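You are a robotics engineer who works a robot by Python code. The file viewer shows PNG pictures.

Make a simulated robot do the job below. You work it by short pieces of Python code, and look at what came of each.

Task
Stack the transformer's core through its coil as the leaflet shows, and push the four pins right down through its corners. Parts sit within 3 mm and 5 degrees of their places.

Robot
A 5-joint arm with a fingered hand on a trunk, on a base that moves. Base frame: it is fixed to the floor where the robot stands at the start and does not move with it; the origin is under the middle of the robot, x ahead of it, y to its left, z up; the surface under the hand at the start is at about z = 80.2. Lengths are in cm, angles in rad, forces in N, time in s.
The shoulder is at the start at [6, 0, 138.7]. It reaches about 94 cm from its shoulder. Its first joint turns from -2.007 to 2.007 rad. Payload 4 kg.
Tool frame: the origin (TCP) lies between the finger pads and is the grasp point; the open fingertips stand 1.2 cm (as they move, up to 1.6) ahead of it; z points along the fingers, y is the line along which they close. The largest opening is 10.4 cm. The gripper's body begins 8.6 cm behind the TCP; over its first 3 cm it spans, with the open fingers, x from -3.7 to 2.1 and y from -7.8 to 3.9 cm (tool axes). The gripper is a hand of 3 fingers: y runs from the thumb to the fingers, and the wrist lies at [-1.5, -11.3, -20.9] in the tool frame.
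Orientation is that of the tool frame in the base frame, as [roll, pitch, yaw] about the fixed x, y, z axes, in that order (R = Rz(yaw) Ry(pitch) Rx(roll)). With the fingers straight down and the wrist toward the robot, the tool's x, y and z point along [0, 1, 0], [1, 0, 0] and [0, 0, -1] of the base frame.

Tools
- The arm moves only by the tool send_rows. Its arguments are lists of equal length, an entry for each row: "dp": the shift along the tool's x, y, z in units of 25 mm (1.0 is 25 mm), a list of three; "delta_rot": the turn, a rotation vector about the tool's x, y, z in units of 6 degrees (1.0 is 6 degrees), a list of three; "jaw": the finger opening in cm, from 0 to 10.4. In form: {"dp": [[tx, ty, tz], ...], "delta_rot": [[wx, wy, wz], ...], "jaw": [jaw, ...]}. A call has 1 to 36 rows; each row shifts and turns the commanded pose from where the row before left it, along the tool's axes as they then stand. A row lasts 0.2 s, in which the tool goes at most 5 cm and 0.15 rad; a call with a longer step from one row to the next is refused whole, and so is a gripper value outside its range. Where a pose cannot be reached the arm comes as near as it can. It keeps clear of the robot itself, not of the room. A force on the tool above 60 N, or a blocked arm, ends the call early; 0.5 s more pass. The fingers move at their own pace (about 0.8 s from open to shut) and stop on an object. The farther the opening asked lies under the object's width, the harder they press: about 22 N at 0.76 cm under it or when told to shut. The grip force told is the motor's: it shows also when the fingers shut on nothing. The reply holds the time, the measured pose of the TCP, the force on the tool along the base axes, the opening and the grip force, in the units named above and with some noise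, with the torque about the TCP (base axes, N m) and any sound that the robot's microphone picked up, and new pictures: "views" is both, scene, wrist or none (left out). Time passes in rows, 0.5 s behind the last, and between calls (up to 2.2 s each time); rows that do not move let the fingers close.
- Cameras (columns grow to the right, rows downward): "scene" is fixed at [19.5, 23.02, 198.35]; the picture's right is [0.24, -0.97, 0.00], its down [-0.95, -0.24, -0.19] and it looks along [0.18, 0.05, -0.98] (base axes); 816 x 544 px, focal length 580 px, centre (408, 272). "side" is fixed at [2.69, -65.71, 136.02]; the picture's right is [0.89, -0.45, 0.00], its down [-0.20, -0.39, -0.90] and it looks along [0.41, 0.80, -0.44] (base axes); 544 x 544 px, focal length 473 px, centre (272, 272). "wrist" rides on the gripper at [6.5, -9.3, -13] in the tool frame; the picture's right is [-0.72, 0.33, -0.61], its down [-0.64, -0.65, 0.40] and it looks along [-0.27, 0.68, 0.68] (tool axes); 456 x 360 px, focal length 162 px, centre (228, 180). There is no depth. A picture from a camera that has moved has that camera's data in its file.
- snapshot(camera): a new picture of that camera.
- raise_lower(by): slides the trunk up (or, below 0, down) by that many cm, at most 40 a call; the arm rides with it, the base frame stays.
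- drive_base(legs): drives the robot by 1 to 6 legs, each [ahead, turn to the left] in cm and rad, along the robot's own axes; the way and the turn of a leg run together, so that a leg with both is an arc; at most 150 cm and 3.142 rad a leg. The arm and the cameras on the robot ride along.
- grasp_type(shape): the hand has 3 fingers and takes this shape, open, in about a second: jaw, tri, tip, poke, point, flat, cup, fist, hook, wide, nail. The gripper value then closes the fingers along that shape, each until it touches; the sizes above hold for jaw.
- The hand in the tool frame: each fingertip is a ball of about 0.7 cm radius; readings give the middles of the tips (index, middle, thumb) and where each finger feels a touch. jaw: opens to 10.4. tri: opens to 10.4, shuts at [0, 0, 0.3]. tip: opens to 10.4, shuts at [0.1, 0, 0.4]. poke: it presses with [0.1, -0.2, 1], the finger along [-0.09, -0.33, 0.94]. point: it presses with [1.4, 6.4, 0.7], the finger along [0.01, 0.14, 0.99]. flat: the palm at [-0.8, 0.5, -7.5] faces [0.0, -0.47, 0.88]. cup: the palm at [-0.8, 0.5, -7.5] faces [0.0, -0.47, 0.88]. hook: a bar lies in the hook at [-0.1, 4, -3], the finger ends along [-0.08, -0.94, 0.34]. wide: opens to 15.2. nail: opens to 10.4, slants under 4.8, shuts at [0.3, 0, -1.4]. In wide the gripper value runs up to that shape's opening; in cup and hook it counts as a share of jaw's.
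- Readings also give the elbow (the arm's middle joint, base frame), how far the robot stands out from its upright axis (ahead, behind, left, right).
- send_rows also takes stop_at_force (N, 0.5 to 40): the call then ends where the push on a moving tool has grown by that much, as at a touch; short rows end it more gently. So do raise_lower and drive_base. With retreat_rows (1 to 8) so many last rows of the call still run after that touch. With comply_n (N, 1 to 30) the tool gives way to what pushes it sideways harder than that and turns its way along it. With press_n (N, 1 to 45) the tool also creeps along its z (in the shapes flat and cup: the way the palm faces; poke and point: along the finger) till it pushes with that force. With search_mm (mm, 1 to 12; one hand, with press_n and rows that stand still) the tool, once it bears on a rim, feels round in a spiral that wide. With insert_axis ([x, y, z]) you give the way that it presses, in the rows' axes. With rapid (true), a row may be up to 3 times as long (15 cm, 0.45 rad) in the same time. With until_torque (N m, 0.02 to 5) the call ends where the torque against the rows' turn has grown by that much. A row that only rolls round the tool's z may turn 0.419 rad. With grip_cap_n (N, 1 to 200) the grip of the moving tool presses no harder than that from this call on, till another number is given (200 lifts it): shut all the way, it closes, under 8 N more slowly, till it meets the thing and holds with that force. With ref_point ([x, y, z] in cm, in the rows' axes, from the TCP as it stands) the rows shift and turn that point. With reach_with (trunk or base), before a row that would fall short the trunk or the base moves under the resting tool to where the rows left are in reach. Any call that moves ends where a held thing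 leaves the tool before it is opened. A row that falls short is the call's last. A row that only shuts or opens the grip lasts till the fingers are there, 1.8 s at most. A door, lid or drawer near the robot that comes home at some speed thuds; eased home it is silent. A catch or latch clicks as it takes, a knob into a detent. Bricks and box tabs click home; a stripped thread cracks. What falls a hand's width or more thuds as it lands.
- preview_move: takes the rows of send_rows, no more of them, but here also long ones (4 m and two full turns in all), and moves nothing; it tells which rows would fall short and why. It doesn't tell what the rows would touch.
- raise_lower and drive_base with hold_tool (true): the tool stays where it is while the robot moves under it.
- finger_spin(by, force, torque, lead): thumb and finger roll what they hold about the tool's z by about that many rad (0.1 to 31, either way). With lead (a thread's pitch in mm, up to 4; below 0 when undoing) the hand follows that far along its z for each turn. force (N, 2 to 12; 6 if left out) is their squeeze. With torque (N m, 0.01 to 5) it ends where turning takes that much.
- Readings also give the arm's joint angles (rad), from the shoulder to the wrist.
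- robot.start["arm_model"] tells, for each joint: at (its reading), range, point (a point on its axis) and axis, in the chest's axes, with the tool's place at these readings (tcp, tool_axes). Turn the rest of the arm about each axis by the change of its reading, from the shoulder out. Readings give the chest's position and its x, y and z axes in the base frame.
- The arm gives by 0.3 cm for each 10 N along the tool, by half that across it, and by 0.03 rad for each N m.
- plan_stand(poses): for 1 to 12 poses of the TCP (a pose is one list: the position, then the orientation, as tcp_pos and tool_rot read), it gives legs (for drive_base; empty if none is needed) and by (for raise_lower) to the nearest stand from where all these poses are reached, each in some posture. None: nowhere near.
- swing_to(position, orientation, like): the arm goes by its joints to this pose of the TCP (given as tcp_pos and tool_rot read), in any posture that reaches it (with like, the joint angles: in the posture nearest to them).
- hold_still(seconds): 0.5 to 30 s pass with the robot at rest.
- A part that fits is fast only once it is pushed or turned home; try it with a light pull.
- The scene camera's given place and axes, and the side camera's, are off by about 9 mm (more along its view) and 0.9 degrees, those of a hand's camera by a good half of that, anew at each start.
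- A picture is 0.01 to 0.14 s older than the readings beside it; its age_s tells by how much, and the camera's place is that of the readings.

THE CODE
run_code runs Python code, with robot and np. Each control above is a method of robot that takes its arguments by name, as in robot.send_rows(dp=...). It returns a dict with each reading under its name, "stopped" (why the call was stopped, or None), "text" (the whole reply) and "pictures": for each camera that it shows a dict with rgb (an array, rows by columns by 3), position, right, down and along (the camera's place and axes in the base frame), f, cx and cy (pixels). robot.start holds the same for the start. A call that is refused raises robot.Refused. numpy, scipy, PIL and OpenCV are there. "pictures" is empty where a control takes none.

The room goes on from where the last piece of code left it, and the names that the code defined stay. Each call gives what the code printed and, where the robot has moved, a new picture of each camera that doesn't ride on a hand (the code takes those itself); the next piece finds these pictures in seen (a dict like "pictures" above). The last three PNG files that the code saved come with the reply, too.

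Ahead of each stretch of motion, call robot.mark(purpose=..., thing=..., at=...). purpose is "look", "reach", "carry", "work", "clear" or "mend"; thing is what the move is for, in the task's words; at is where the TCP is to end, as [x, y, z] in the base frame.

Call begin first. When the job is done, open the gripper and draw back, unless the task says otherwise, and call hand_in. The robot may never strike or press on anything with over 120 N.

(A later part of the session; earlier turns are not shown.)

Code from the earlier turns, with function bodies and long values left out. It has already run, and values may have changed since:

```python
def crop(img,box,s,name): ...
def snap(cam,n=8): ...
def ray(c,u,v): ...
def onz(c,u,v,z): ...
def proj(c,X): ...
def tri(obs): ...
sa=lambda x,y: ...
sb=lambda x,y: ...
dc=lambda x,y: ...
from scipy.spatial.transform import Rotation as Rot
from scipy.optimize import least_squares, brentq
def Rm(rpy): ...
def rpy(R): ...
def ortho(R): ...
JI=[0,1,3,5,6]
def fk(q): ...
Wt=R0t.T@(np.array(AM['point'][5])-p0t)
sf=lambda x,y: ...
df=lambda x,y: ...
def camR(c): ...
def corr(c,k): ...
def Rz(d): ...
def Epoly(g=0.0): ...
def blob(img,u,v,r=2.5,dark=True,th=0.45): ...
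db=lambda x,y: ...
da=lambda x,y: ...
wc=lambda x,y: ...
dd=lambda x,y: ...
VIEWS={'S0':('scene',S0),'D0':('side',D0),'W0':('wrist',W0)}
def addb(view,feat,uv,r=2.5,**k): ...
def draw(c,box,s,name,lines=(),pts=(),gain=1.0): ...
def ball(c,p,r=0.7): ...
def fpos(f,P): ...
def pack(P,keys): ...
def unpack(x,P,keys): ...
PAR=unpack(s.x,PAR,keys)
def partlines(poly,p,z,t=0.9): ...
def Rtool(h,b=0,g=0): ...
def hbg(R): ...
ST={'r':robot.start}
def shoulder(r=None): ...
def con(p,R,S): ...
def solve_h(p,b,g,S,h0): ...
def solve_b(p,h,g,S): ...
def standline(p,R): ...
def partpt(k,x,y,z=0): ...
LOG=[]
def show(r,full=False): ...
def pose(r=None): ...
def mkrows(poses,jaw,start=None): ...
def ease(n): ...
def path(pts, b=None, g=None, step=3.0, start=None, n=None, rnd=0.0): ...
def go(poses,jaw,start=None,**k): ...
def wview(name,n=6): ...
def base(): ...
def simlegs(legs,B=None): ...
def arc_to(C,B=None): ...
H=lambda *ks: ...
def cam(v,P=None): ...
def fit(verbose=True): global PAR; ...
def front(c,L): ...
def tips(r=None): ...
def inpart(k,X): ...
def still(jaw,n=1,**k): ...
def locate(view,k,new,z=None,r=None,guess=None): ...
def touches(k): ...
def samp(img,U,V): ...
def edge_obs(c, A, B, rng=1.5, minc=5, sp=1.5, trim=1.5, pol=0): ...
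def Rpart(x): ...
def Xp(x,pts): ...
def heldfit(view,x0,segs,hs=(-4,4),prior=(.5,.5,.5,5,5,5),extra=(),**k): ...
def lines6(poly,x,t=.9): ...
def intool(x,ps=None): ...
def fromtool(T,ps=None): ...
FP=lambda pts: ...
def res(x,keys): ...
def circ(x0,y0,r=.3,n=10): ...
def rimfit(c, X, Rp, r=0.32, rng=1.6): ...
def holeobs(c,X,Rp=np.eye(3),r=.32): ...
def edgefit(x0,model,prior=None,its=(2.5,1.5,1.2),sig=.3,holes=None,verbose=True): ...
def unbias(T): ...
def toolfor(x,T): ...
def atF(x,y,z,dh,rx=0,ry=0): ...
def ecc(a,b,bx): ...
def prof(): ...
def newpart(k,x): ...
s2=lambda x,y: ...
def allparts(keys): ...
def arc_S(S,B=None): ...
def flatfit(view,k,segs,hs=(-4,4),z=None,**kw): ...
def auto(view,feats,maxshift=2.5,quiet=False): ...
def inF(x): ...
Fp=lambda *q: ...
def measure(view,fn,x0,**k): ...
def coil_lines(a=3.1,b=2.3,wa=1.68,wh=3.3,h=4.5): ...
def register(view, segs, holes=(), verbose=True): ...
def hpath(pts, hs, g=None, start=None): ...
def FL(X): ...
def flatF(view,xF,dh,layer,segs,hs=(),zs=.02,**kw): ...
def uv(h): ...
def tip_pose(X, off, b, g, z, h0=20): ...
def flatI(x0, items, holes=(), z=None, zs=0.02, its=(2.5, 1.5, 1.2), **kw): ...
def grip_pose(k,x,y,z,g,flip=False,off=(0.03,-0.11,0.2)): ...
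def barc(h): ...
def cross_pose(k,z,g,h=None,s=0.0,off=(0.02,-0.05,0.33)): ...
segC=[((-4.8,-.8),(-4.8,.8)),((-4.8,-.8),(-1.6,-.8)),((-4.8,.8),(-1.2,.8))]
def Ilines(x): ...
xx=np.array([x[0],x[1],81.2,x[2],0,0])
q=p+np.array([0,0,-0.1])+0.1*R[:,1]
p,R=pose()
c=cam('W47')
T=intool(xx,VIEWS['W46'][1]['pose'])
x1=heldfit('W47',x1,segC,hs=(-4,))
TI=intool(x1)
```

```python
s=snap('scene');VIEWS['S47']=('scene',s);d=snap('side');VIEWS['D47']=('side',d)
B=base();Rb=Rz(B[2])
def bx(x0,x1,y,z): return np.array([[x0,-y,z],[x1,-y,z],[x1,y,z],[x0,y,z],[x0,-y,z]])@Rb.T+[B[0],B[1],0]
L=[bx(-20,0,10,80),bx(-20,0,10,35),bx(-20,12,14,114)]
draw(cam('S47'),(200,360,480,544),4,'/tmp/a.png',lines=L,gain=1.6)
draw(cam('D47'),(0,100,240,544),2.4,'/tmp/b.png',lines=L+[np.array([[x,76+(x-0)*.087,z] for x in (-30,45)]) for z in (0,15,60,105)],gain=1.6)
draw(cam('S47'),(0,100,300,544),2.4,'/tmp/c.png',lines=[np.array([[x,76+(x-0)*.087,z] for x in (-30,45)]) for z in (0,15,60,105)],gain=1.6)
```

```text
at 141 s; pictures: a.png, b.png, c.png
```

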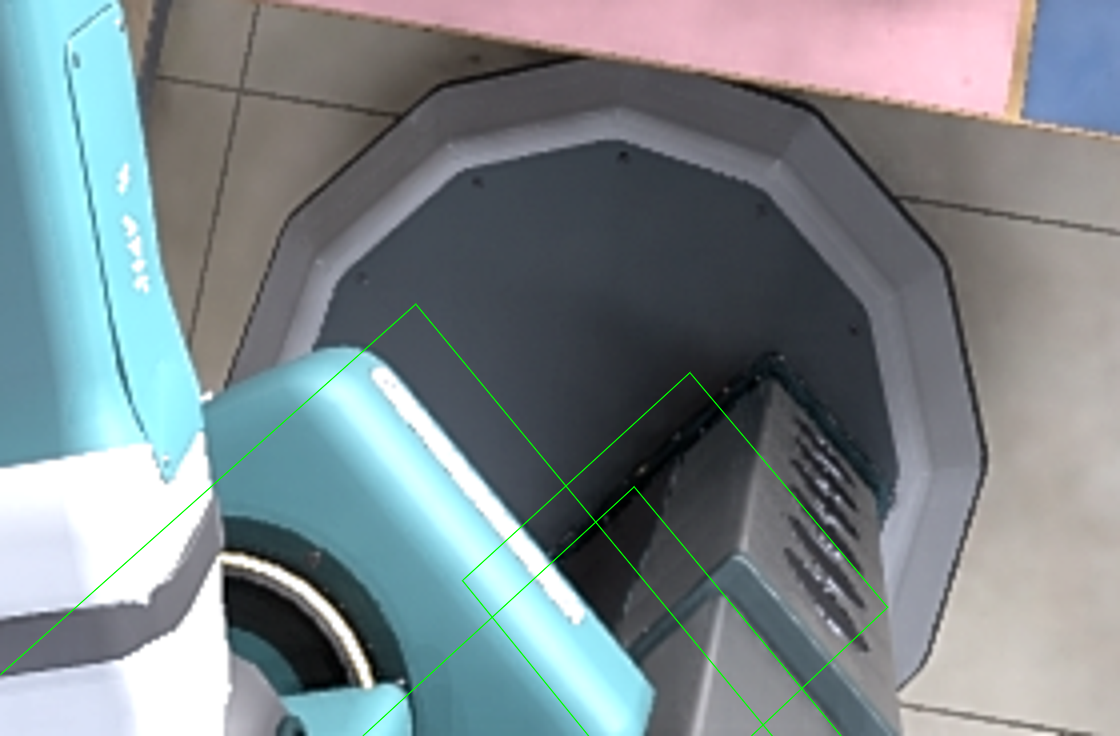

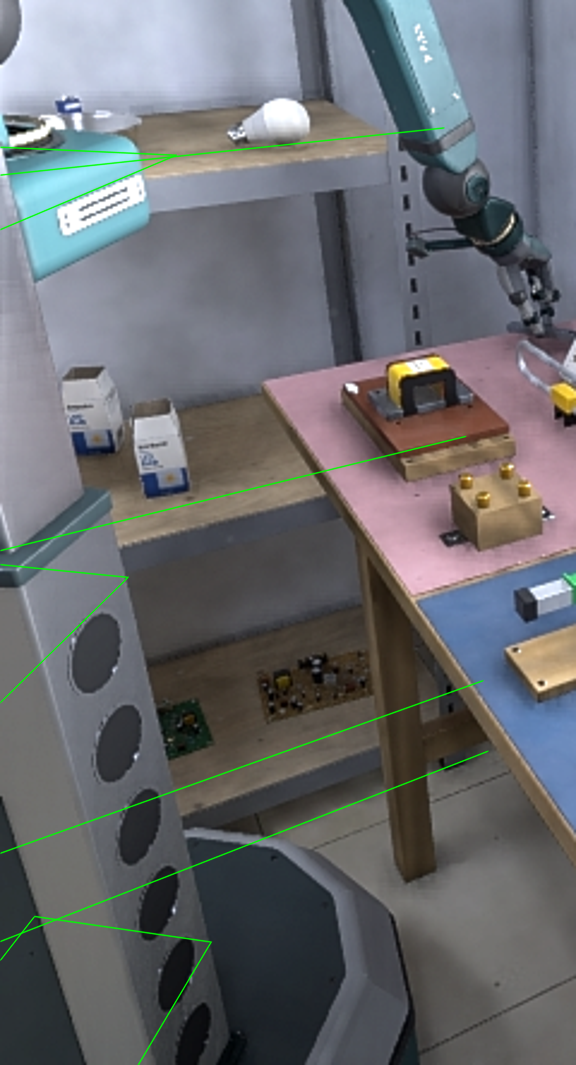

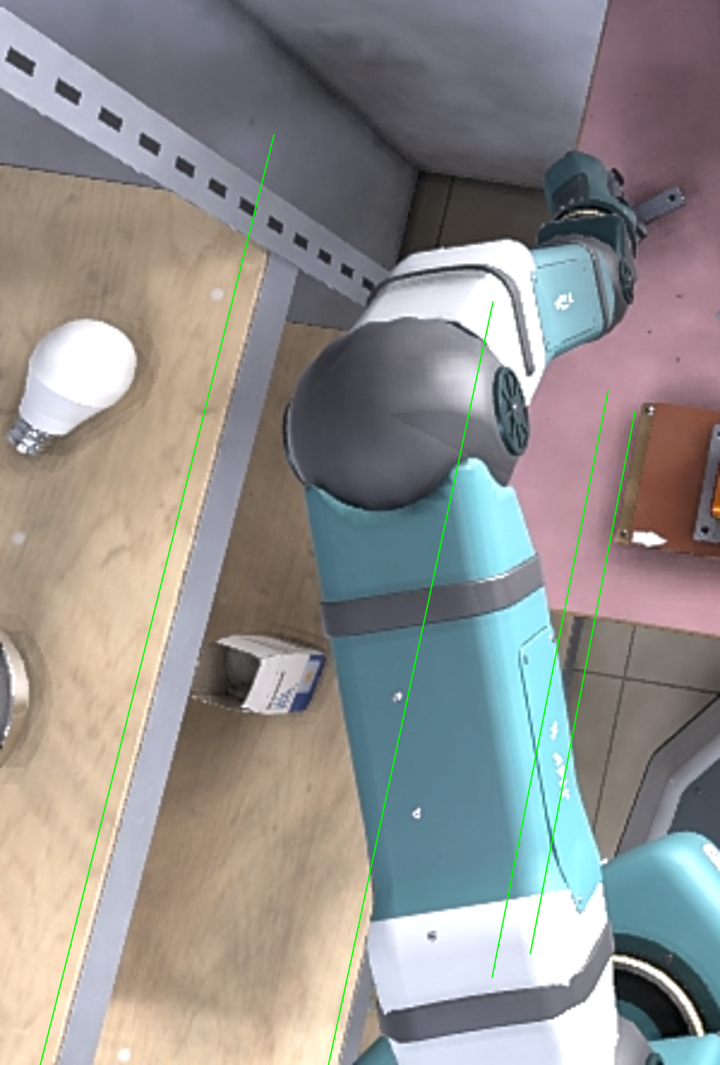

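```python
from scipy.optimize import minimize
def trace(legs,B=None,n=8):
    B=base() if B is None else B;out=[B]
    for l in legs:
        out+= [simlegs([[l[0]*k/n,l[1]*k/n]],B) for k in range(1,n+1)];B=out[-1]
    return np.array(out)
def Sof(B): B=np.atleast_2d(B);return B[:,:2]+5.99*np.c_[np.cos(np.radians(B[:,2])),np.sin(np.radians(B[:,2]))]
def lineerr(legs,p,R,B=None):
    w,a=standline(p,R);d=w[:2]-Sof(trace(legs,B));return np.degrees(np.arcsin((d[:,0]*a[1]-d[:,1]*a[0])/np.linalg.norm(d,axis=1)))
def ik(p,R,B,zS):
    Rb=Rz(B[2]);pc=Rb.T@(p-[B[0],B[1],zS]);Rc=Rb.T@R
    def f(x):
        q=np.zeros(7);q[JI]=x;a,A,_=fk(q);return np.r_[a-pc,Rot.from_matrix(A@Rc.T).as_rotvec()*20]
    w=pc+Rc@Wt;az=-np.arctan2(w[1],w[0]-6);best=None
    for r7 in (0,2.8,-2.8):
        s=least_squares(f,[az,.9,2.,-.4 if r7==0 else .8,r7])
        if best is None or s.cost<best.cost-1e-4: best=s
    return best.x.round(2),round(np.sqrt(2*best.cost),3)
p,R=pose();w,a=standline(p,R);azl=np.degrees(np.arctan2(a[1],a[0]));B=base();print(azl,B,lineerr([[0,0]],p,R)[0])
ang=np.radians([B[2]-azl,18,8,-8,-22,-50,-88])
x0=[];
for i in range(6):
    x0+=[0 if i==2 else -6*np.log(np.sin(ang[i+1])/np.sin(ang[i])),ang[i+1]-ang[i]]
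x0=np.array(x0)
cons=[{'type':'ineq','fun':lambda x:.8-lineerr(x.reshape(6,2),p,R)},{'type':'ineq','fun':lambda x:.8+lineerr(x.reshape(6,2),p,R)},{'type':'eq','fun':lambda x:np.array([x[1::2].sum()-(ang[-1]-ang[0]),lineerr(x.reshape(6,2),p,R)[-1]])}]
o=minimize(lambda x:np.sqrt(x[::2]**2+(20*x[1::2])**2+.1).sum(),x0,constraints=cons,method='SLSQP')
legsT=o.x.reshape(6,2);print(legsT.round(3).tolist(),lineerr(legsT,p,R).round(2));tr=trace(legsT);print(tr[::8])
for b_ in tr[::8]: print(ik(p,R,b_,125.9))
# clearance of the base outline to shelf line and table leg
th=np.linspace(0,2*np.pi,72);ell=np.c_[29.5*np.cos(th),32.8*np.sin(th)]
def clear(tr):
    o=[]
    for b_ in tr:
        P=ell@Rz(b_[2])[:2,:2].T+b_[:2];o.append([(75.3+.087*P[:,0]-P[:,1]).min(),np.linalg.norm(P-[26,59],axis=1).min()-2.5])
    return np.min(o,0)
print(clear(tr))
```

```text
21.95981832675585 [-9.12 33.67 54.78] 0.029234881945976416
[[6.29, -0.352], [5.212, -0.149], [0.072, -0.109], [-7.34, -0.208], [-5.758, -0.404], [-2.935, -0.887]] [ 0.03  0.26  0.45  0.6   0.71  0.78  0.8   0.77  0.7   0.75  0.78  0.8   0.8   0.78  0.74  0.69  0.61  0.48  0.35  0.22  0.1  -0.03 -0.16 -0.29 -0.42 -0.58
 -0.69 -0.76 -0.8  -0.8  -0.77 -0.7  -0.61 -0.73 -0.79 -0.8  -0.76 -0.68 -0.55 -0.39 -0.18 -0.48 -0.68 -0.79 -0.8  -0.72 -0.56 -0.32 -0.  ]
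[[ -9.12  33.67  54.78]
 [ -4.67  38.07  34.61]
 [ -0.18  40.7   26.08]
 [ -0.11  40.73  19.82]
 [ -7.22  38.98   7.88]
 [-12.93  39.34 -15.24]
 [-15.09  41.19 -66.04]]
(array([ 0.57,  1.17,  1.63, -0.35, -0.46]), np.float64(0.003))
(array([ 0.23,  1.1 ,  1.87, -0.52, -0.46]), np.float64(0.11))
(array([ 0.08,  1.06,  2.04, -0.66, -0.46]), np.float64(0.09))
(array([-0.04,  1.06,  2.05, -0.67, -0.45]), np.float64(0.067))
(array([-0.25,  1.11,  1.8 , -0.47, -0.45]), np.float64(0.102))
(array([-0.65,  1.19,  1.56, -0.3 , -0.46]), np.float64(0.032))
(array([-1.54,  1.29,  1.28, -0.13, -0.46]), np.float64(0.0))
[ 1.84 -0.2 ]
at 141 s; pictures: none, as the robot has not moved
```

```python
def holdturn(p,R,B,hend,tol=.8):
    w,a=standline(p,R);azl=np.degrees(np.arctan2(a[1],a[0]))
    ang=np.radians([B[2]-azl,18,7,-7,-20,-45,hend-azl]);x0=[]
    for i in range(6): x0+=[0 if i==2 else -6*np.log(np.sin(ang[i+1])/np.sin(ang[i])),ang[i+1]-ang[i]]
    le=lambda x:lineerr(x.reshape(6,2),p,R,B)
    cons=[{'type':'ineq','fun':lambda x:tol-le(x)},{'type':'ineq','fun':lambda x:tol+le(x)},{'type':'eq','fun':lambda x:np.array([x[1::2].sum()-(ang[-1]-ang[0]),le(x)[-1]])}]
    return minimize(lambda x:np.sqrt(x[::2]**2+(20*x[1::2])**2+.1).sum(),np.array(x0),constraints=cons,method='SLSQP').x.reshape(6,2)
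def ride(p,R,B0,B1):
    Q=Rz(B1[2]-B0[2]);return Q@(p-[B0[0],B0[1],0])+[B1[0],B1[1],0],Q@R
pa=path([(50.0,60.9,87),(41,57.5,91)],step=2.0,rnd=3)
p1,R1=pa[-1];B0=base();B1=simlegs([[-13,0]]);p2,R2=ride(p1,R1,B0,B1);print(len(pa),p2,hbg(R2),B1)
lt=holdturn(p2,R2,B1,-55);tr=trace(lt,B1);print(lt.round(2).tolist(),clear(tr),tr[::8])
for b_ in tr[::8]: print(ik(p2,R2,b_,125.9))
B2=tr[-1]
xg=atF(0,-6.3,1,0);pg,Rg=toolfor(xg,TI);print(pg,hbg(Rg),standline(pg,Rg))
w,a=standline(pg,Rg);SB=w[:2]-a*28.5;print(SB)
l=arc_S(SB,B2);B3=simlegs([l],B2);print(l,B3,[ride(p2,R2,B2,b_)[0] for b_ in trace([l],B2)],ik(pg,Rg,B3,125.9))
```

```text
8 [33.5  46.88 91.  ] [ 43.   -16.5    0.03] [-16.62  23.05  54.78]
[[6.28, -0.37], [6.43, -0.14], [-0.01, -0.08], [-8.25, -0.15], [-6.59, -0.38], [-3.45, -0.79]] [11.47 10.87] [[-16.62  23.05  54.78]
 [-12.14  27.4   33.65]
 [ -6.55  30.58  25.51]
 [ -6.56  30.57  20.73]
 [-14.46  28.23  12.31]
 [-21.01  28.07  -9.49]
 [-23.85  29.86 -55.  ]]
(array([ 0.57,  0.84,  2.11, -0.51, -0.46]), np.float64(0.0))
(array([ 0.2 ,  0.8 ,  2.32, -0.67, -0.46]), np.float64(0.076))
(array([ 0.06,  0.79,  2.5 , -0.85, -0.46]), np.float64(0.077))
(array([-0.03,  0.79,  2.5 , -0.85, -0.45]), np.float64(0.075))
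(array([-0.18,  0.81,  2.26, -0.63, -0.45]), np.float64(0.074))
(array([-0.56,  0.87,  2.04, -0.46, -0.46]), np.float64(0.014))
(array([-1.35,  0.93,  1.83, -0.32, -0.46]), np.float64(0.0))
[30.75 38.17 84.65] [ 94.33 -16.35   0.31] (array([ 27.17,  26.64, 105.21]), array([0.28, 0.96]))
[19.17 -0.72]
[47.8   0.62] [ 13.54   1.3  -19.74] [array([33.5 , 46.88, 91.  ]), array([35.64, 46.48, 91.  ]), array([37.8 , 46.25, 91.  ]), array([39.97, 46.18, 91.  ]), array([42.13, 46.28, 91.  ]), array([44.29, 46.54, 91.  ]), array([46.42, 46.97, 91.  ]), array([48.51, 47.56, 91.  ]), array([50.54, 48.31, 91.  ])] (array([-1.63,  1.01,  2.3 , -0.86, -0.46]), np.float64(0.001))
at 141 s; pictures: none, as the robot has not moved
```

```python
for back,P1 in ((-7,(42,60,90.5)),(-8,(42,60,90.5))):
    pa=path([(50.0,60.9,87),P1],step=2.0,rnd=3)
    p1,R1=pa[-1];B1=simlegs([[back,0]]);p2,R2=ride(p1,R1,B0,B1);print(len(pa),p2,hbg(R2),B1)
    lt=holdturn(p2,R2,B1,-70);tr=trace(lt,B1);print(lt.round(2).tolist(),clear(tr),tr[-1],[ik(p2,R2,b_,125.9)[0] for b_ in tr[[24,48]]])
    B2=tr[-1];SB=np.array([18.0,1.5])
    l=arc_S(SB,B2);B3=simlegs([l],B2);print(l,B3,np.array([ride(p2,R2,B2,b_)[0] for b_ in trace([l],B2)]).round(1).tolist())
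```

```text
7 [37.96 54.28 90.5 ] [ 45.12 -16.5    0.03] [-13.16  27.95  54.78]
[[6.34, -0.34], [5.88, -0.14], [-0.08, -0.09], [-8.43, -0.17], [-7.08, -0.48], [-2.28, -0.96]] [6.89 5.74] [-20.43  34.52 -70.  ] [array([-0.04,  0.81,  2.42, -0.79, -0.45]), array([-1.65,  1.  ,  1.68, -0.24, -0.46])]
[46.86  0.92] [ 12.28   3.29 -17.34] [[38.0, 54.3, 90.5], [37.6, 55.5, 90.5], [37.2, 56.6, 90.5], [36.6, 57.7, 90.5], [35.8, 58.7, 90.5], [35.0, 59.6, 90.5], [34.1, 60.4, 90.5], [33.1, 61.1, 90.5], [32.0, 61.7, 90.5]]
7 [37.39 53.46 90.5 ] [ 45.12 -16.5    0.03] [-13.73  27.13  54.78]
[[6.34, -0.34], [5.88, -0.14], [-0.08, -0.09], [-8.43, -0.17], [-7.08, -0.48], [-2.28, -0.96]] [7.66 6.69] [-21.01  33.7  -70.  ] [array([-0.04,  0.81,  2.42, -0.79, -0.45]), array([-1.65,  1.  ,  1.68, -0.24, -0.46])]
[46.95  0.95] [ 12.22   3.08 -15.31] [[37.4, 53.5, 90.5], [36.9, 54.9, 90.5], [36.3, 56.3, 90.5], [35.6, 57.5, 90.5], [34.7, 58.7, 90.5], [33.6, 59.8, 90.5], [32.5, 60.7, 90.5], [31.2, 61.5, 90.5], [29.9, 62.2, 90.5]]
at 141 s; pictures: none, as the robot has not moved
```

```python
robot.mark(purpose='carry',thing='first I bar',at=[30.8,38.2,84.7])
pa=path([(50.0,60.9,87),(41.5,59.5,90.5)],step=1.5,rnd=3)
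r=go(pa,1.15)
assert r['stopped'] is None and r['grasp_force']>5
r=show(robot.drive_base(legs=[[-7,0]]))
assert r['stopped'] is None and r['grasp_force']>5
p,R=pose();lt=holdturn(p,R,base(),-65);print(lt.round(2).tolist(),clear(trace(lt)))
r=show(robot.drive_base(legs=lt.tolist(),hold_tool=True))
print(r['text'][-400:])
```

```text
stop: None | t 143.6 tcp [41.54, 59.65, 90.49] hbg [ 44.65 -16.21  -0.2 ] F [1.2, 0.6, 0.0] T [-0.01, 0.04, -0.02] open 1.27 grip 0.2
   q [0.534, 0.874, 0.0, 2.061, 0.0, -0.494, -0.45] base [-9.08, 33.61, 0.962] S [ -5.68  38.56 125.89] tips [[0.17, 0.53, 0.12], [-0.82, -0.19, -5.9], [0.04, -0.66, 0.12]] {"joints allow a turn about the tool's z of": [0.0, 0.0]}
   err pos [ 0.04  0.15 -0.01] rot(deg) [ 0.37  0.04 -0.2 ] con 0.0019
Traceback (most recent call last):
  File "code76", line 5, in <module>
    assert r['stopped'] is None and r['grasp_force']>5
           ^^^^^^^^^^^^^^^^^^^^^^^^^^^^^^^^^^^^^^^^^^^
AssertionError
at 144 s; pictures: scene, side
```

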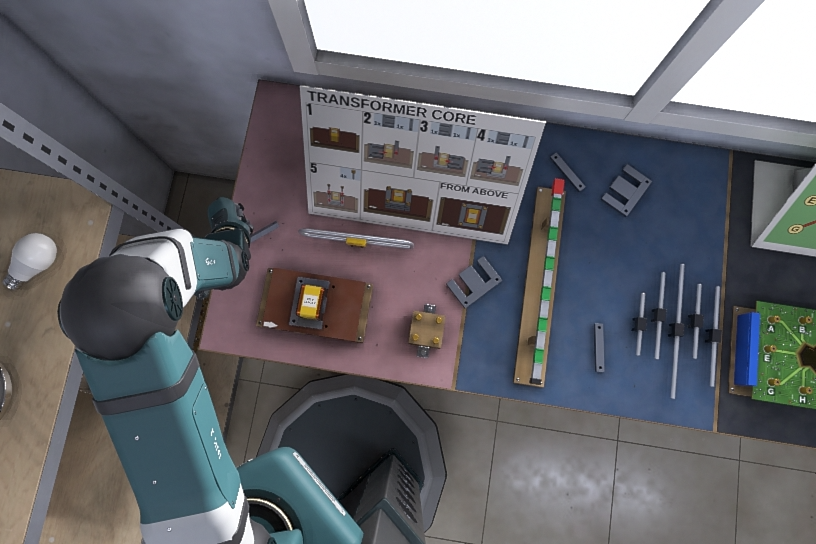

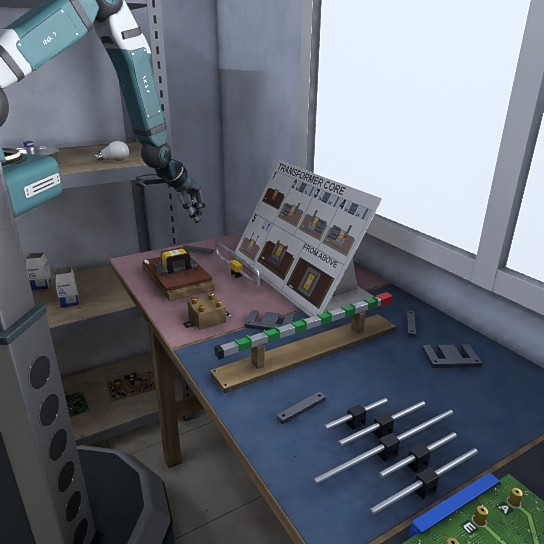

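```python
print(ST['r']['text'])
s=snap('scene');VIEWS['S48']=('scene',s);d=snap('side');VIEWS['D48']=('side',d);c=wview('W48')
draw(cam('S48'),(215,195,305,265),11,'/tmp/a.png',gain=1.5)
draw(cam('D48'),(165,185,245,270),10,'/tmp/b.png',gain=1.5)
draw(cam('W48'),(60,110,300,290),4,'/tmp/c.png',gain=1.5)
```

```text
time: 143.6
tcp_pos: [41.54, 59.65, 90.49]
tool_rot: [3.138, 0.283, 2.349]
wrist_force: [1.2, 0.6, 0.0]
wrist_torque: [-0.01, 0.04, -0.02]
opening: 1.27
grasp_force: 0.2
shape: tip
fingertips: [[0.17, 0.53, 0.12], [-0.82, -0.19, -5.9], [0.04, -0.66, 0.12]]
joint angles: [0.534, 0.874, 0.0, 2.061, 0.0, -0.494, -0.45]
elbow: [20.5, 50.01, 144.63]
joints allow a turn about the tool's z of: [0.0, 0.0]
trunk travel left (down, up): [-77.2, 21.8]
robot x, y, heading: [-9.08, 33.61, 0.962]
stands out: [55.0, 28.6, 32.6, 32.6]
chest position: [-9.14, 33.67, 125.89]
chest axes: [[0.5767, 0.8169, 0.0], [-0.8169, 0.5767, 0.0], [0.0, 0.0, 1.0]]
at 144 s; pictures: a.png, b.png, c.png
```

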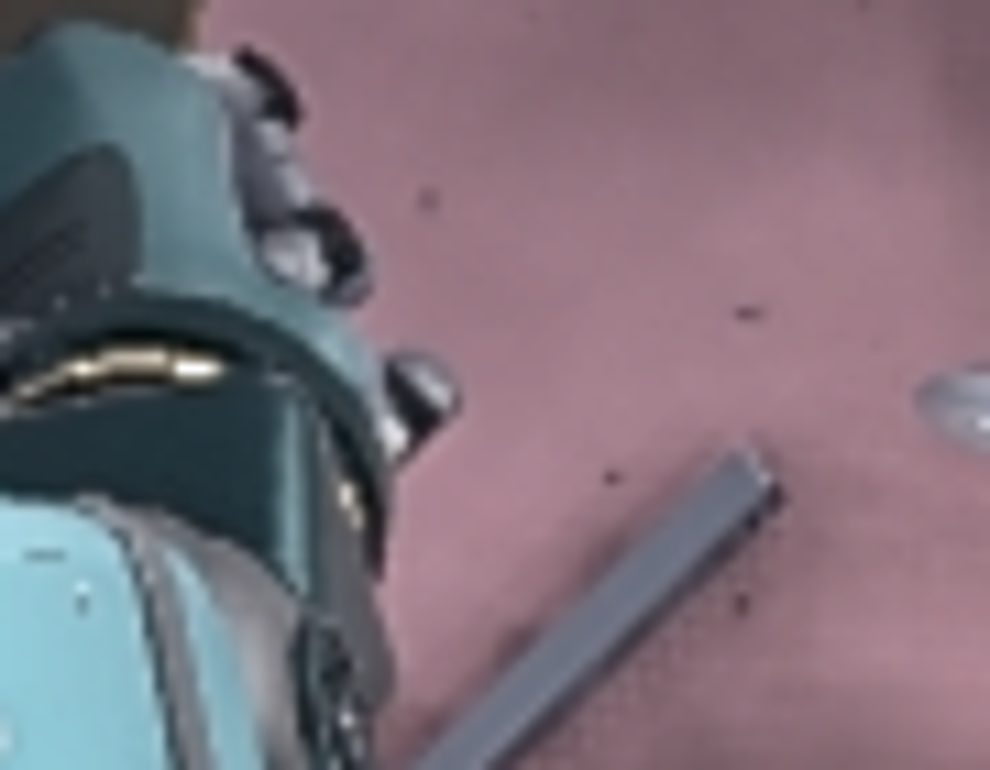

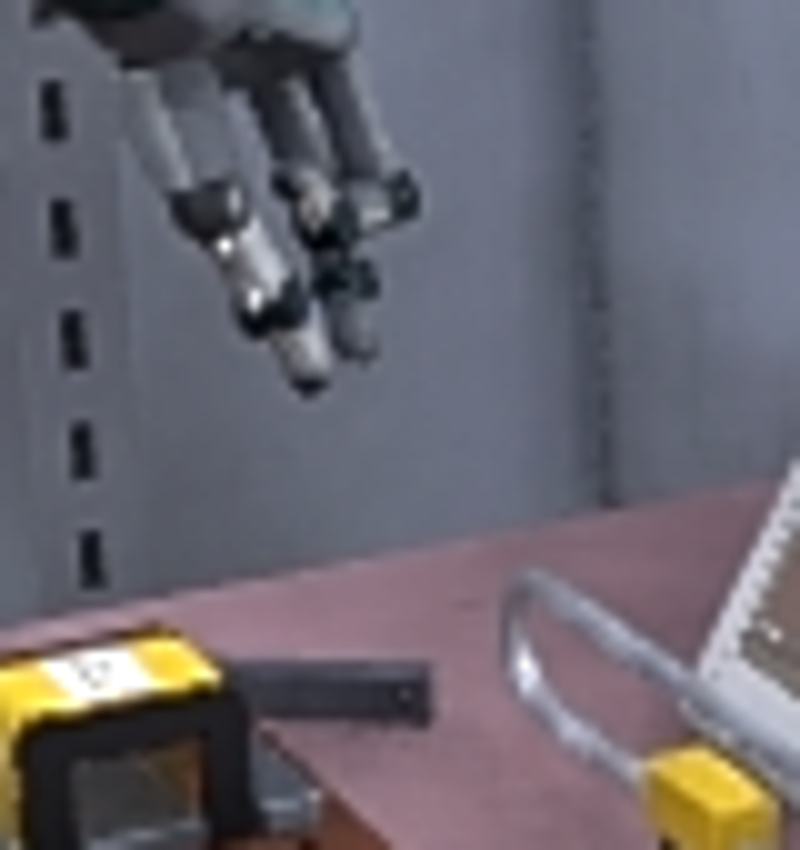

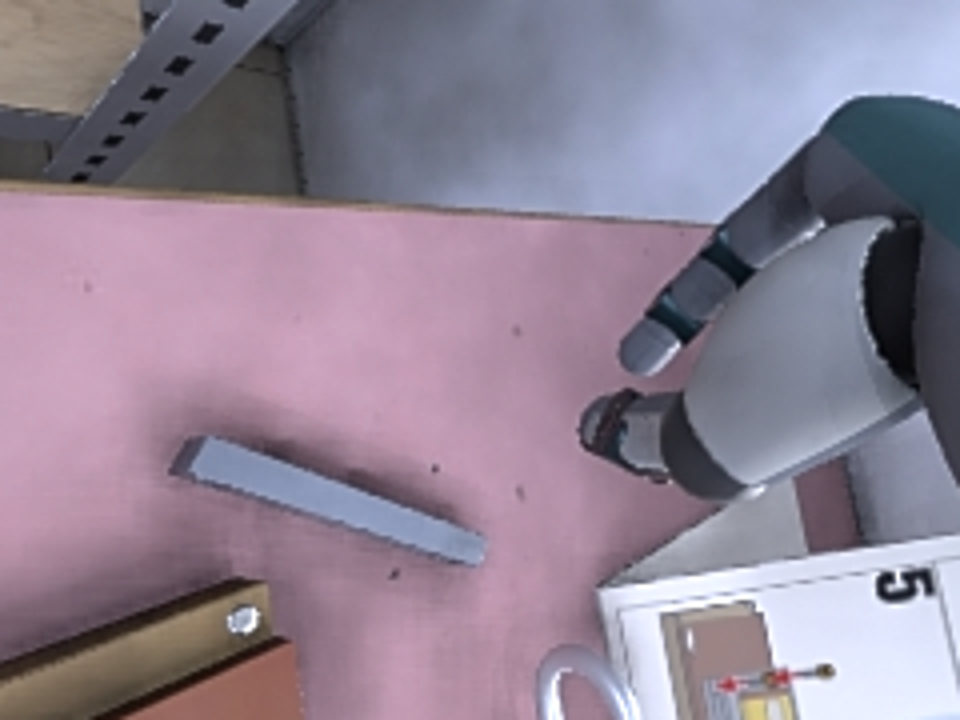

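```python
c=cam('W48');s=cam('S48')
zt=81.8
a1=onz(c,60+199/4,110+456/4,zt);a2=onz(c,60+484/4,110+550/4,zt);a3=onz(s,215+762/11,195+467/11,zt);print(a1,a2,a3,np.linalg.norm(a1-a2))
m=(a1+a2)/2;yaw=np.degrees(np.arctan2(*(a2-a1)[[1,0]]))
x=flatI([m[0],m[1],yaw],[('W48',(-4.6,.5),(4.6,.5)),('W48',(-4.6,-.5),(4.6,-.5)),('W48',(-4.8,-.5),(-4.8,.5)),('W48',(4.8,-.5),(4.8,.5)),('S48',(-1,.5),(4.6,.5)),('S48',(-1,-.5),(4.6,-.5))],z=zt)
PAR['I1f']=np.array(x);xs=np.array([x[0],x[1],zt,x[2],0,0])
def Slines(x):
    P=np.array([[-4.8,-.5],[4.8,-.5],[4.8,.5],[-4.8,.5],[-4.8,-.5]])
    return [Xp(x,np.c_[P,np.zeros(5)]),Xp(x,np.c_[P,-1.6*np.ones(5)])]
draw(c,(90,200,200,270),8,'/tmp/a.png',lines=Slines(xs)[:1],gain=1.5)
draw(cam('D48'),(165,225,245,270),10,'/tmp/b.png',lines=Slines(xs),gain=1.5)
print(cross_pose('I1f',81.5,0),hbg(cross_pose('I1f',81.5,0)[1]),FL(Xp(xs,[(-4.8,-.5,0),(4.8,-.5,0),(0,0,0)])))
```

```text
[34.07 59.33 81.8 ] [42.35 54.62 81.8 ] [42.36 54.39 81.8 ] 9.529282530686196
fit [38.196, 56.968, -30.489, -0.002] +- [0.01 0.01 0.22 0.02]
 seg res [-0.03, 0.13, 0.01, -0.25, -0.02, -0.11] 
(array([38.09, 57.09, 81.5 ]), array([[-0.73,  0.51,  0.45],
       [ 0.43,  0.86, -0.27],
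       [-0.52,  0.  , -0.85]])) [ 59.51 -31.57  -0.  ] [[ 4.56 14.07 -1.4 ]
 [12.45  8.61 -1.4 ]
 [ 8.79 11.75 -1.4 ]]
at 144 s; pictures: a.png, b.png
```

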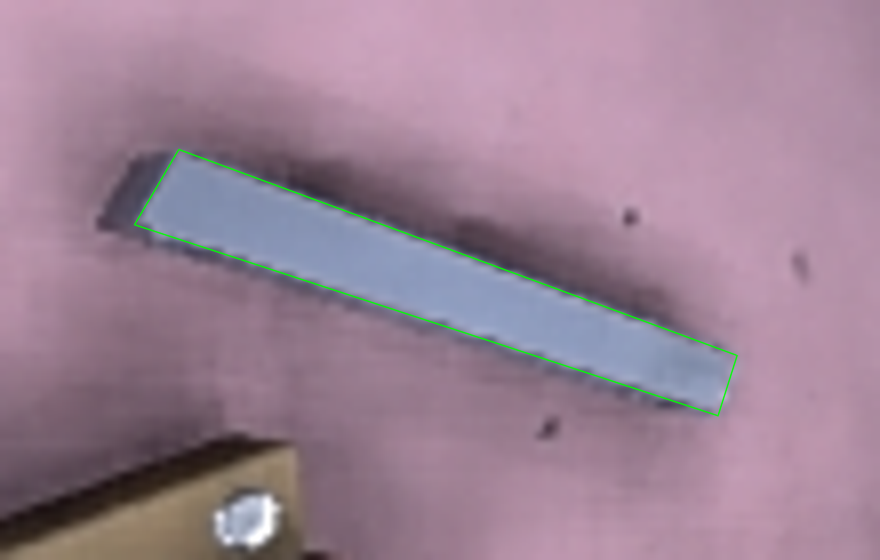

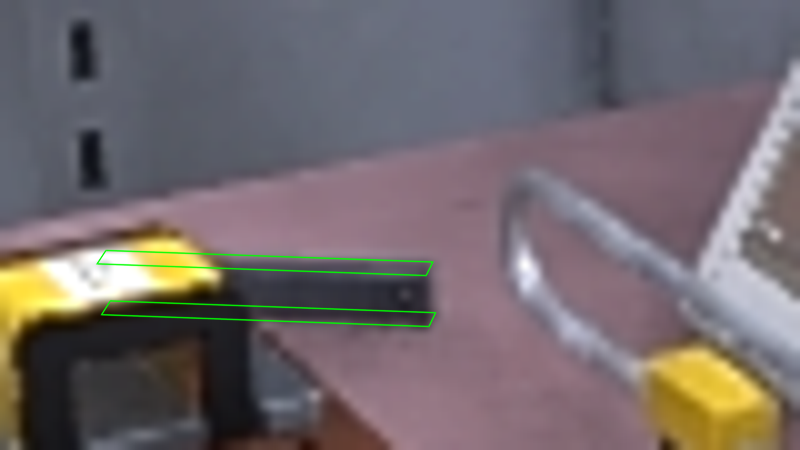

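```python
robot.mark(purpose='mend',thing='first I bar',at=[38.1,57.1,81.5])
r=show(robot.drive_base(legs=[[-8,0]]))
assert r['stopped'] is None
p,R=pose();lt=holdturn(p,R,base(),-70);print(lt.round(2).tolist(),clear(trace(lt)),[ik(p,R,b_,125.9)[0] for b_ in trace(lt)[[24,48]]])
assert clear(trace(lt)).min()>4
r=show(robot.drive_base(legs=lt.tolist(),hold_tool=True))
print(r['text'][-400:])
```

```text
stop: stopped in leg 1: the held thing left the tool; the commanded pose is now the measured one | t 145.8 tcp [41.52, 59.63, 90.49] hbg [ 44.65 -16.21  -0.2 ] F [0.0, -0.4, 0.5] T [0.0, 0.0, 0.04] open 1.12 grip 0.1
   q [0.534, 0.874, 0.0, 2.061, 0.0, -0.494, -0.45] base [-9.08, 33.61, 0.962] S [ -5.69  38.53 125.89] tips [[0.1, 1.29, 0.35], [-0.94, -0.42, -4.68], [0.0, -1.41, 0.27]] {'stopped in leg 1': 'the held thing left the tool; the commanded pose is now the measured one'}
Traceback (most recent call last):
  File "code79", line 4, in <module>
    assert r['stopped'] is None
           ^^^^^^^^^^^^^^^^^^^^
AssertionError
at 146 s; pictures: scene, side
```

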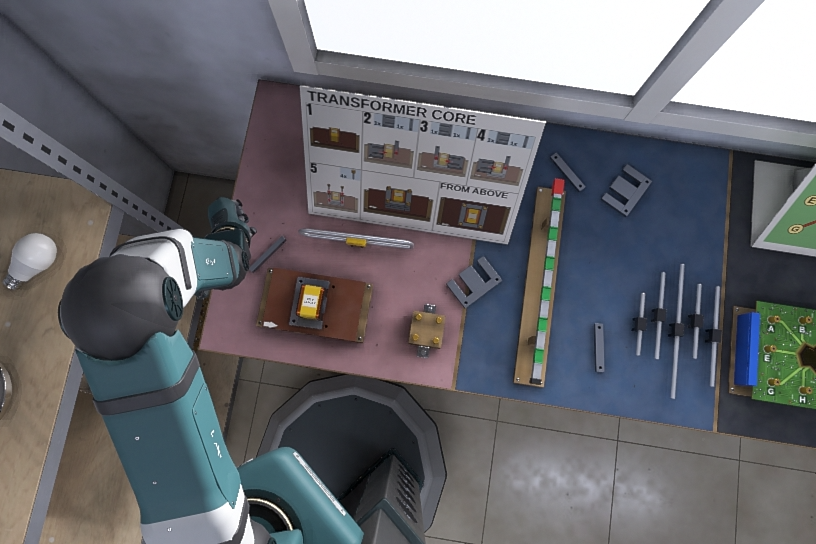

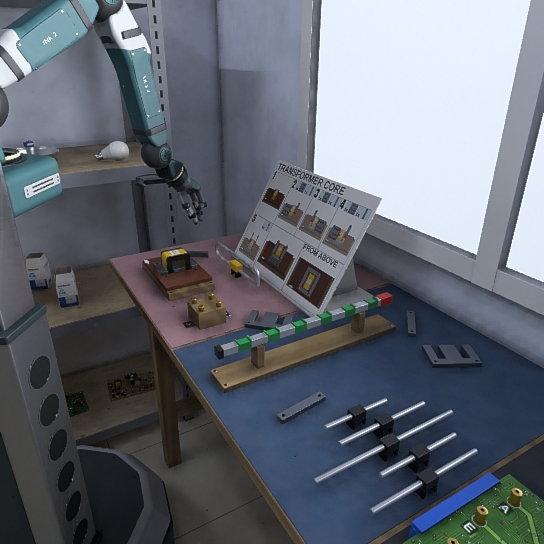

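```python
r=show(robot.drive_base(legs=[[-8,0]]))
assert r['stopped'] is None
p,R=pose();lt=holdturn(p,R,base(),-70);print(lt.round(2).tolist(),clear(trace(lt)),[ik(p,R,b_,125.9)[0] for b_ in trace(lt)[[24,48]]])
assert clear(trace(lt)).min()>4
r=show(robot.drive_base(legs=lt.tolist(),hold_tool=True))
print(r['text'][-400:])
```

```text
stop: None | t 147.0 tcp [36.86, 52.97, 90.49] hbg [ 44.61 -16.21  -0.09] F [0.7, 0.0, -1.0] T [-0.04, 0.02, 0.01] open 1.12 grip 0.1
   q [0.532, 0.874, 0.0, 2.061, 0.0, -0.494, -0.45] base [-13.55, 27.26, 0.956] S [-10.19  32.12 125.95] tips [[0.1, 1.29, 0.35], [-0.94, -0.42, -4.68], [0.0, -1.41, 0.27]] {}
[[5.41, -0.33], [6.37, -0.15], [-0.01, -0.09], [-8.51, -0.17], [-7.2, -0.48], [-2.29, -0.97]] [7.87 6.91] [array([-0.04,  0.81,  2.44, -0.8 , -0.44]), array([-1.65,  0.99,  1.7 , -0.25, -0.45])]
stop: None | t 166.9 tcp [36.75, 53.53, 90.38] hbg [ 45.01 -16.21  -0.25] F [0.5, 0.2, -0.2] T [0.0, -0.02, -0.01] open 1.12 grip 0.1
   q [-1.649, 0.998, 0.0, 1.688, 0.0, -0.246, -0.443] base [-21.21, 33.13, -1.215] S [-19.3   27.67 125.89] tips [[0.1, 1.29, 0.35], [-0.94, -0.42, -4.68], [0.0, -1.41, 0.27]] {}
9, 0.35], [-0.94, -0.42, -4.68], [0.0, -1.41, 0.27]]
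joint angles: [-1.649, 0.998, 0.0, 1.688, 0.0, -0.246, -0.443]
elbow: [8.43, 40.46, 140.98]
trunk travel left (down, up): [-77.2, 21.8]
robot x, y, heading: [-21.21, 33.13, -1.215]
stands out: [28.6, 28.6, 65.9, 32.6]
chest position: [-21.37, 33.29, 125.89]
chest axes: [[0.3477, -0.9376, 0.0001], [0.9376, 0.3477, -0.0002], [0.0002, 0.0002, 1.0]]
at 167 s; pictures: scene, side
```

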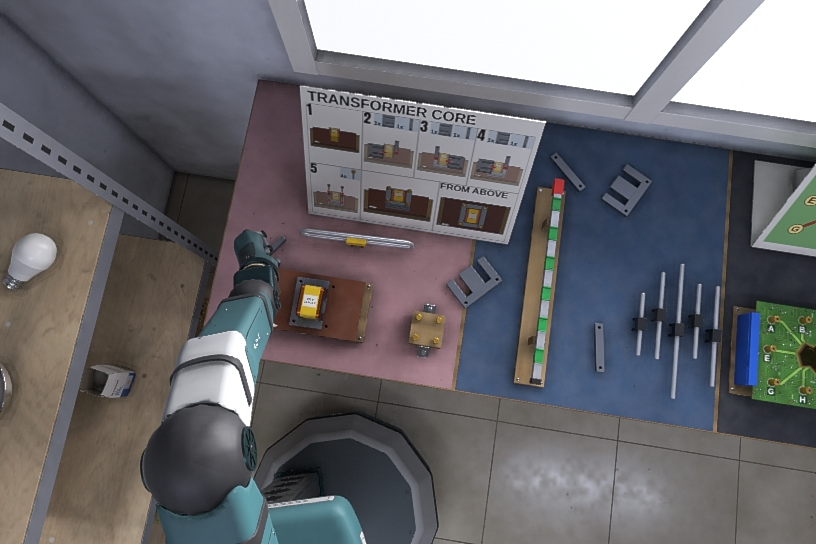

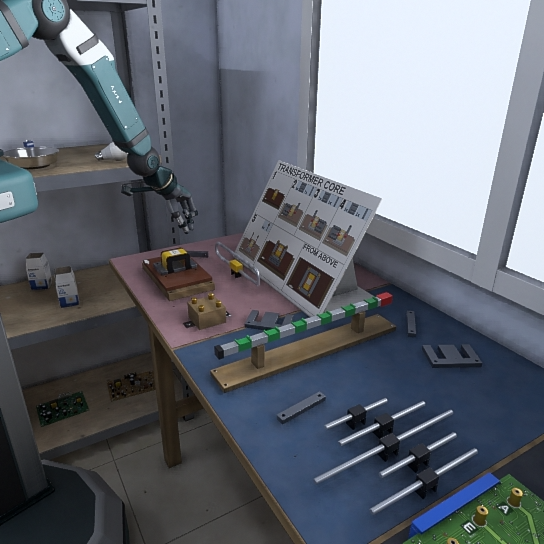

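```python
pg,Rg=cross_pose('I1f',81.55,0);print(pg,hbg(Rg))
robot.mark(purpose='reach',thing='first I bar',at=pg.round(1).tolist())
pa=path([pg+[0,0,5.5],pg+[0,0,2.2]],b=hbg(Rg)[1],g=0,step=1.8,rnd=2)
r=go(pa,2.2)
c=wview('W49');c=cam('W49')
x=flatI(PAR['I1f'],[('W49',(-4.6,.5),(-1.5,.5)),('W49',(-4.6,-.5),(-1.5,-.5)),('W49',(-4.8,-.5),(-4.8,.5))],z=81.8)
xs=np.array([x[0],x[1],81.8,x[2],0,0])
draw(c,(130,130,290,280),6,'/tmp/a.png',lines=Slines(xs),pts=list(tips()),gain=1.5)
```

```text
[38.11 57.08 81.55] [ 59.51 -27.33  -0.  ]
stop: None | t 168.4 tcp [38.29, 56.95, 83.78] hbg [ 59.18 -27.1    0.03] F [0.0, 1.5, -0.2] T [0.02, 0.0, -0.03] open 2.09 grip 0.0
   q [-1.705, 1.216, 0.0, 1.518, 0.0, -0.375, -0.705] base [-21.21, 33.13, -1.213] S [-19.28  27.66 125.89] tips [[-0.01, 1.78, 0.44], [-0.94, -0.42, -4.68], [0.07, -1.97, 0.28]] {"joints allow a turn about the tool's z of": [0.0, 0.0]}
   err pos [ 0.18 -0.13  0.03] rot(deg) [ 0.09  0.21 -0.33] con 0.0005
fit [38.304, 56.888, -30.187, 0.001] +- [0.04 0.05 0.87 0.02]
 seg res [0.08, -0.09, -0.0]
at 168 s; pictures: scene, side, a.png
```

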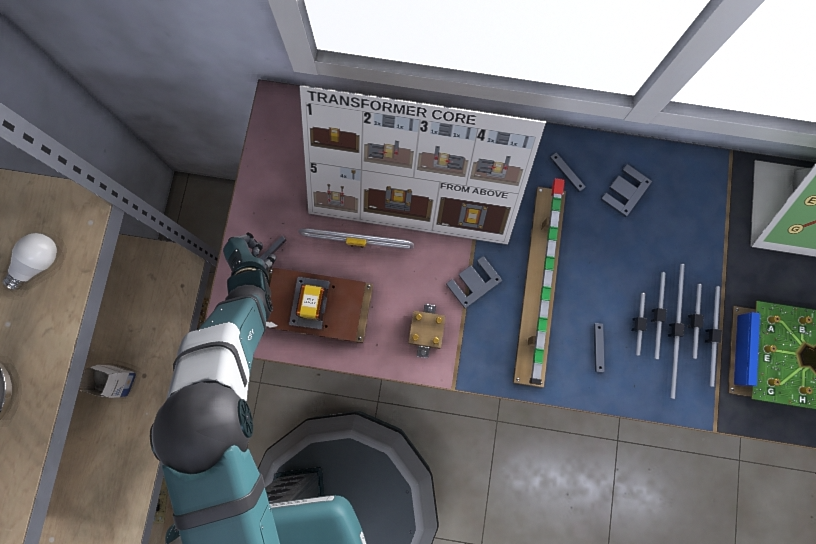

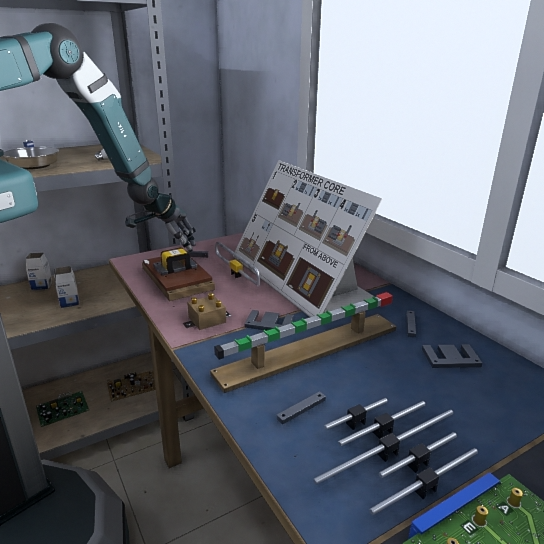

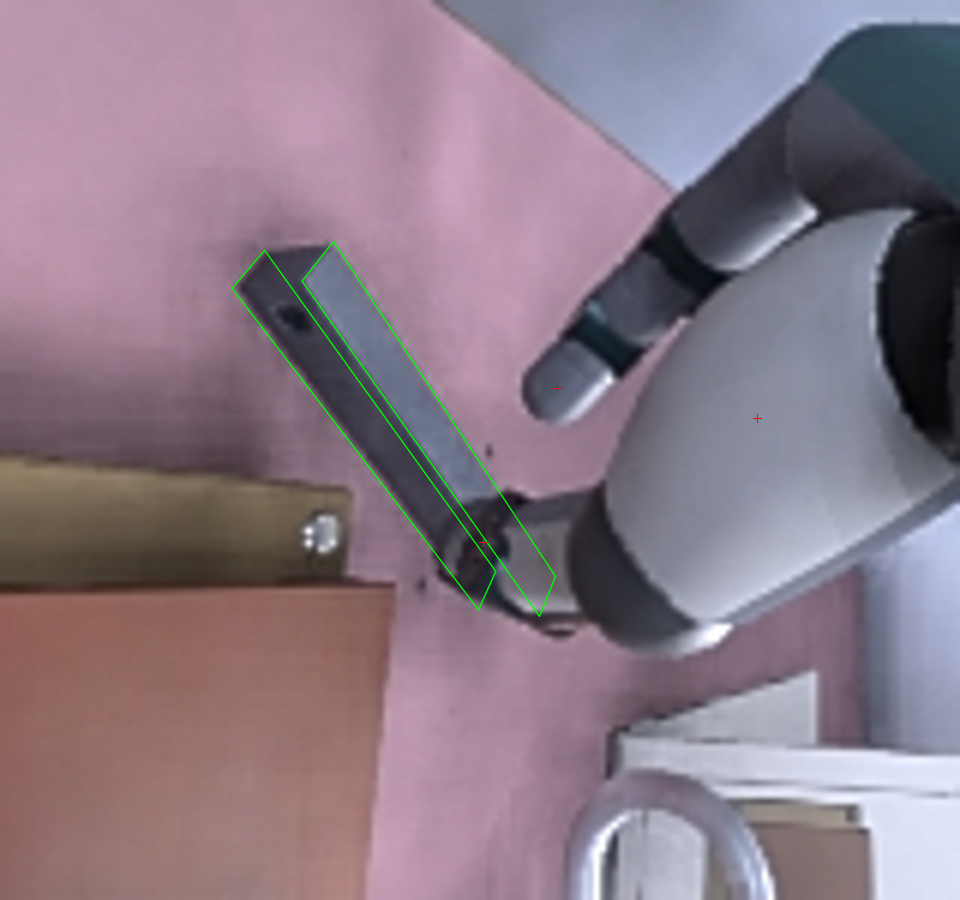

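```python
PAR['I1g']=np.array([38.28,56.9,-30.4])
pg,Rg=cross_pose('I1g',81.55,0)
p,R=pose()
r=go([(p+(pg-p)*t,Rg) for t in (.15,.4,.65,.85,1)],1.9,stop_at_force=3)
assert r['stopped'] is None
r=still(0.65,3)
print(touches('I1g'))
c=wview('W50');c=cam('W50')
draw(c,(130,130,290,280),6,'/tmp/a.png',lines=Slines(xs),pts=list(tips()),gain=1.5)
```

```text
stop: stopped in row 5: the force on the tool changed by as much as was asked; the commanded pose now lies on the row's line, as far along as the tool got | t 170.3 tcp [38.25, 57.08, 81.61] hbg [ 59.81 -27.67   0.03] F [0.9, 2.4, -0.5] T [-0.01, 0.04, -0.02] open 1.66 grip 0.2
   q [-1.707, 1.271, 0.0, 1.48, 0.0, -0.394, -0.716] base [-21.21, 33.13, -1.213] S [-19.27  27.69 125.89] tips [[-0.03, 1.72, 0.39], [-0.94, -0.42, -4.68], [-0.03, -1.73, 0.29]] {'touch': [None, None, [0.09, -3.48, -1.78]], "joints allow a turn about the tool's z of": [0.0, 0.0], 'stopped in row 5': "the force on the tool changed by as much as was asked; the commanded pose now lies on the row's line, as far along as the tool got"}
   err pos [0.06 0.07 0.06] rot(deg) [-0.11 -0.13  0.21] con 0.0005
Traceback (most recent call last):
  File "code82", line 6, in <module>
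    assert r['stopped'] is None
           ^^^^^^^^^^^^^^^^^^^^
AssertionError
at 170 s; pictures: scene, side
```

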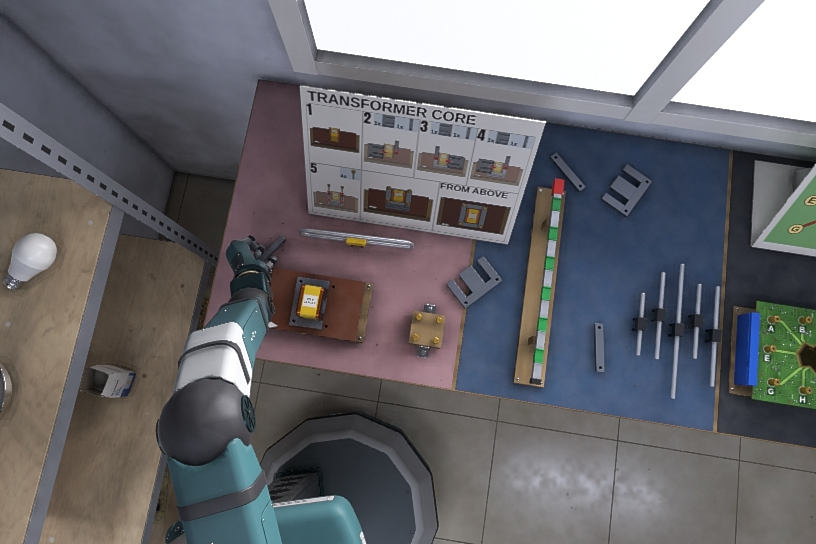

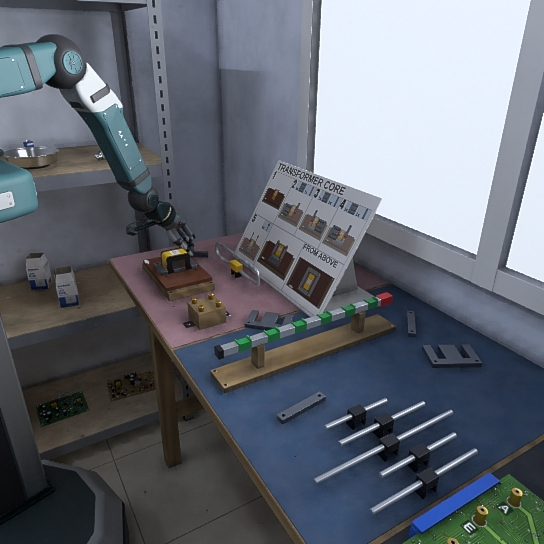

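```python
p,R=pose()
r=go([(p+[0,0,-.06],R)]*3,[1.1,0.65,0.65])
print(touches('I1g'))
c=wview('W50');c=cam('W50')
draw(c,(130,130,290,280),6,'/tmp/a.png',lines=Slines(xs),pts=list(tips()),gain=1.5)
```

```text
stop: None | t 172.0 tcp [38.02, 57.09, 81.6] hbg [ 59.81 -27.67   0.03] F [0.2, -0.1, 0.5] T [0.02, 0.0, 0.0] open 1.08 grip 12.7
   q [-1.707, 1.274, 0.0, 1.482, 0.0, -0.398, -0.716] base [-21.21, 33.13, -1.213] S [-19.29  27.67 125.88] tips [[0.3, 0.93, 0.34], [-0.92, -0.36, -5.76], [-0.13, -1.08, 0.24]] {'mean force': [0.03, 0.24, 1.37], 'touch': [[0.29, 0.53, 0.22], None, [-0.04, -0.49, 0.18]], "joints allow a turn about the tool's z of": [0.0, 0.0]}
   err pos [-0.23  0.01  0.05] rot(deg) [0. 0. 0.] con -0.0012
[array([-0.48,  0.56,  0.07]), None, array([-0.2 , -0.46,  0.26])]
at 172 s; pictures: scene, side, a.png
```

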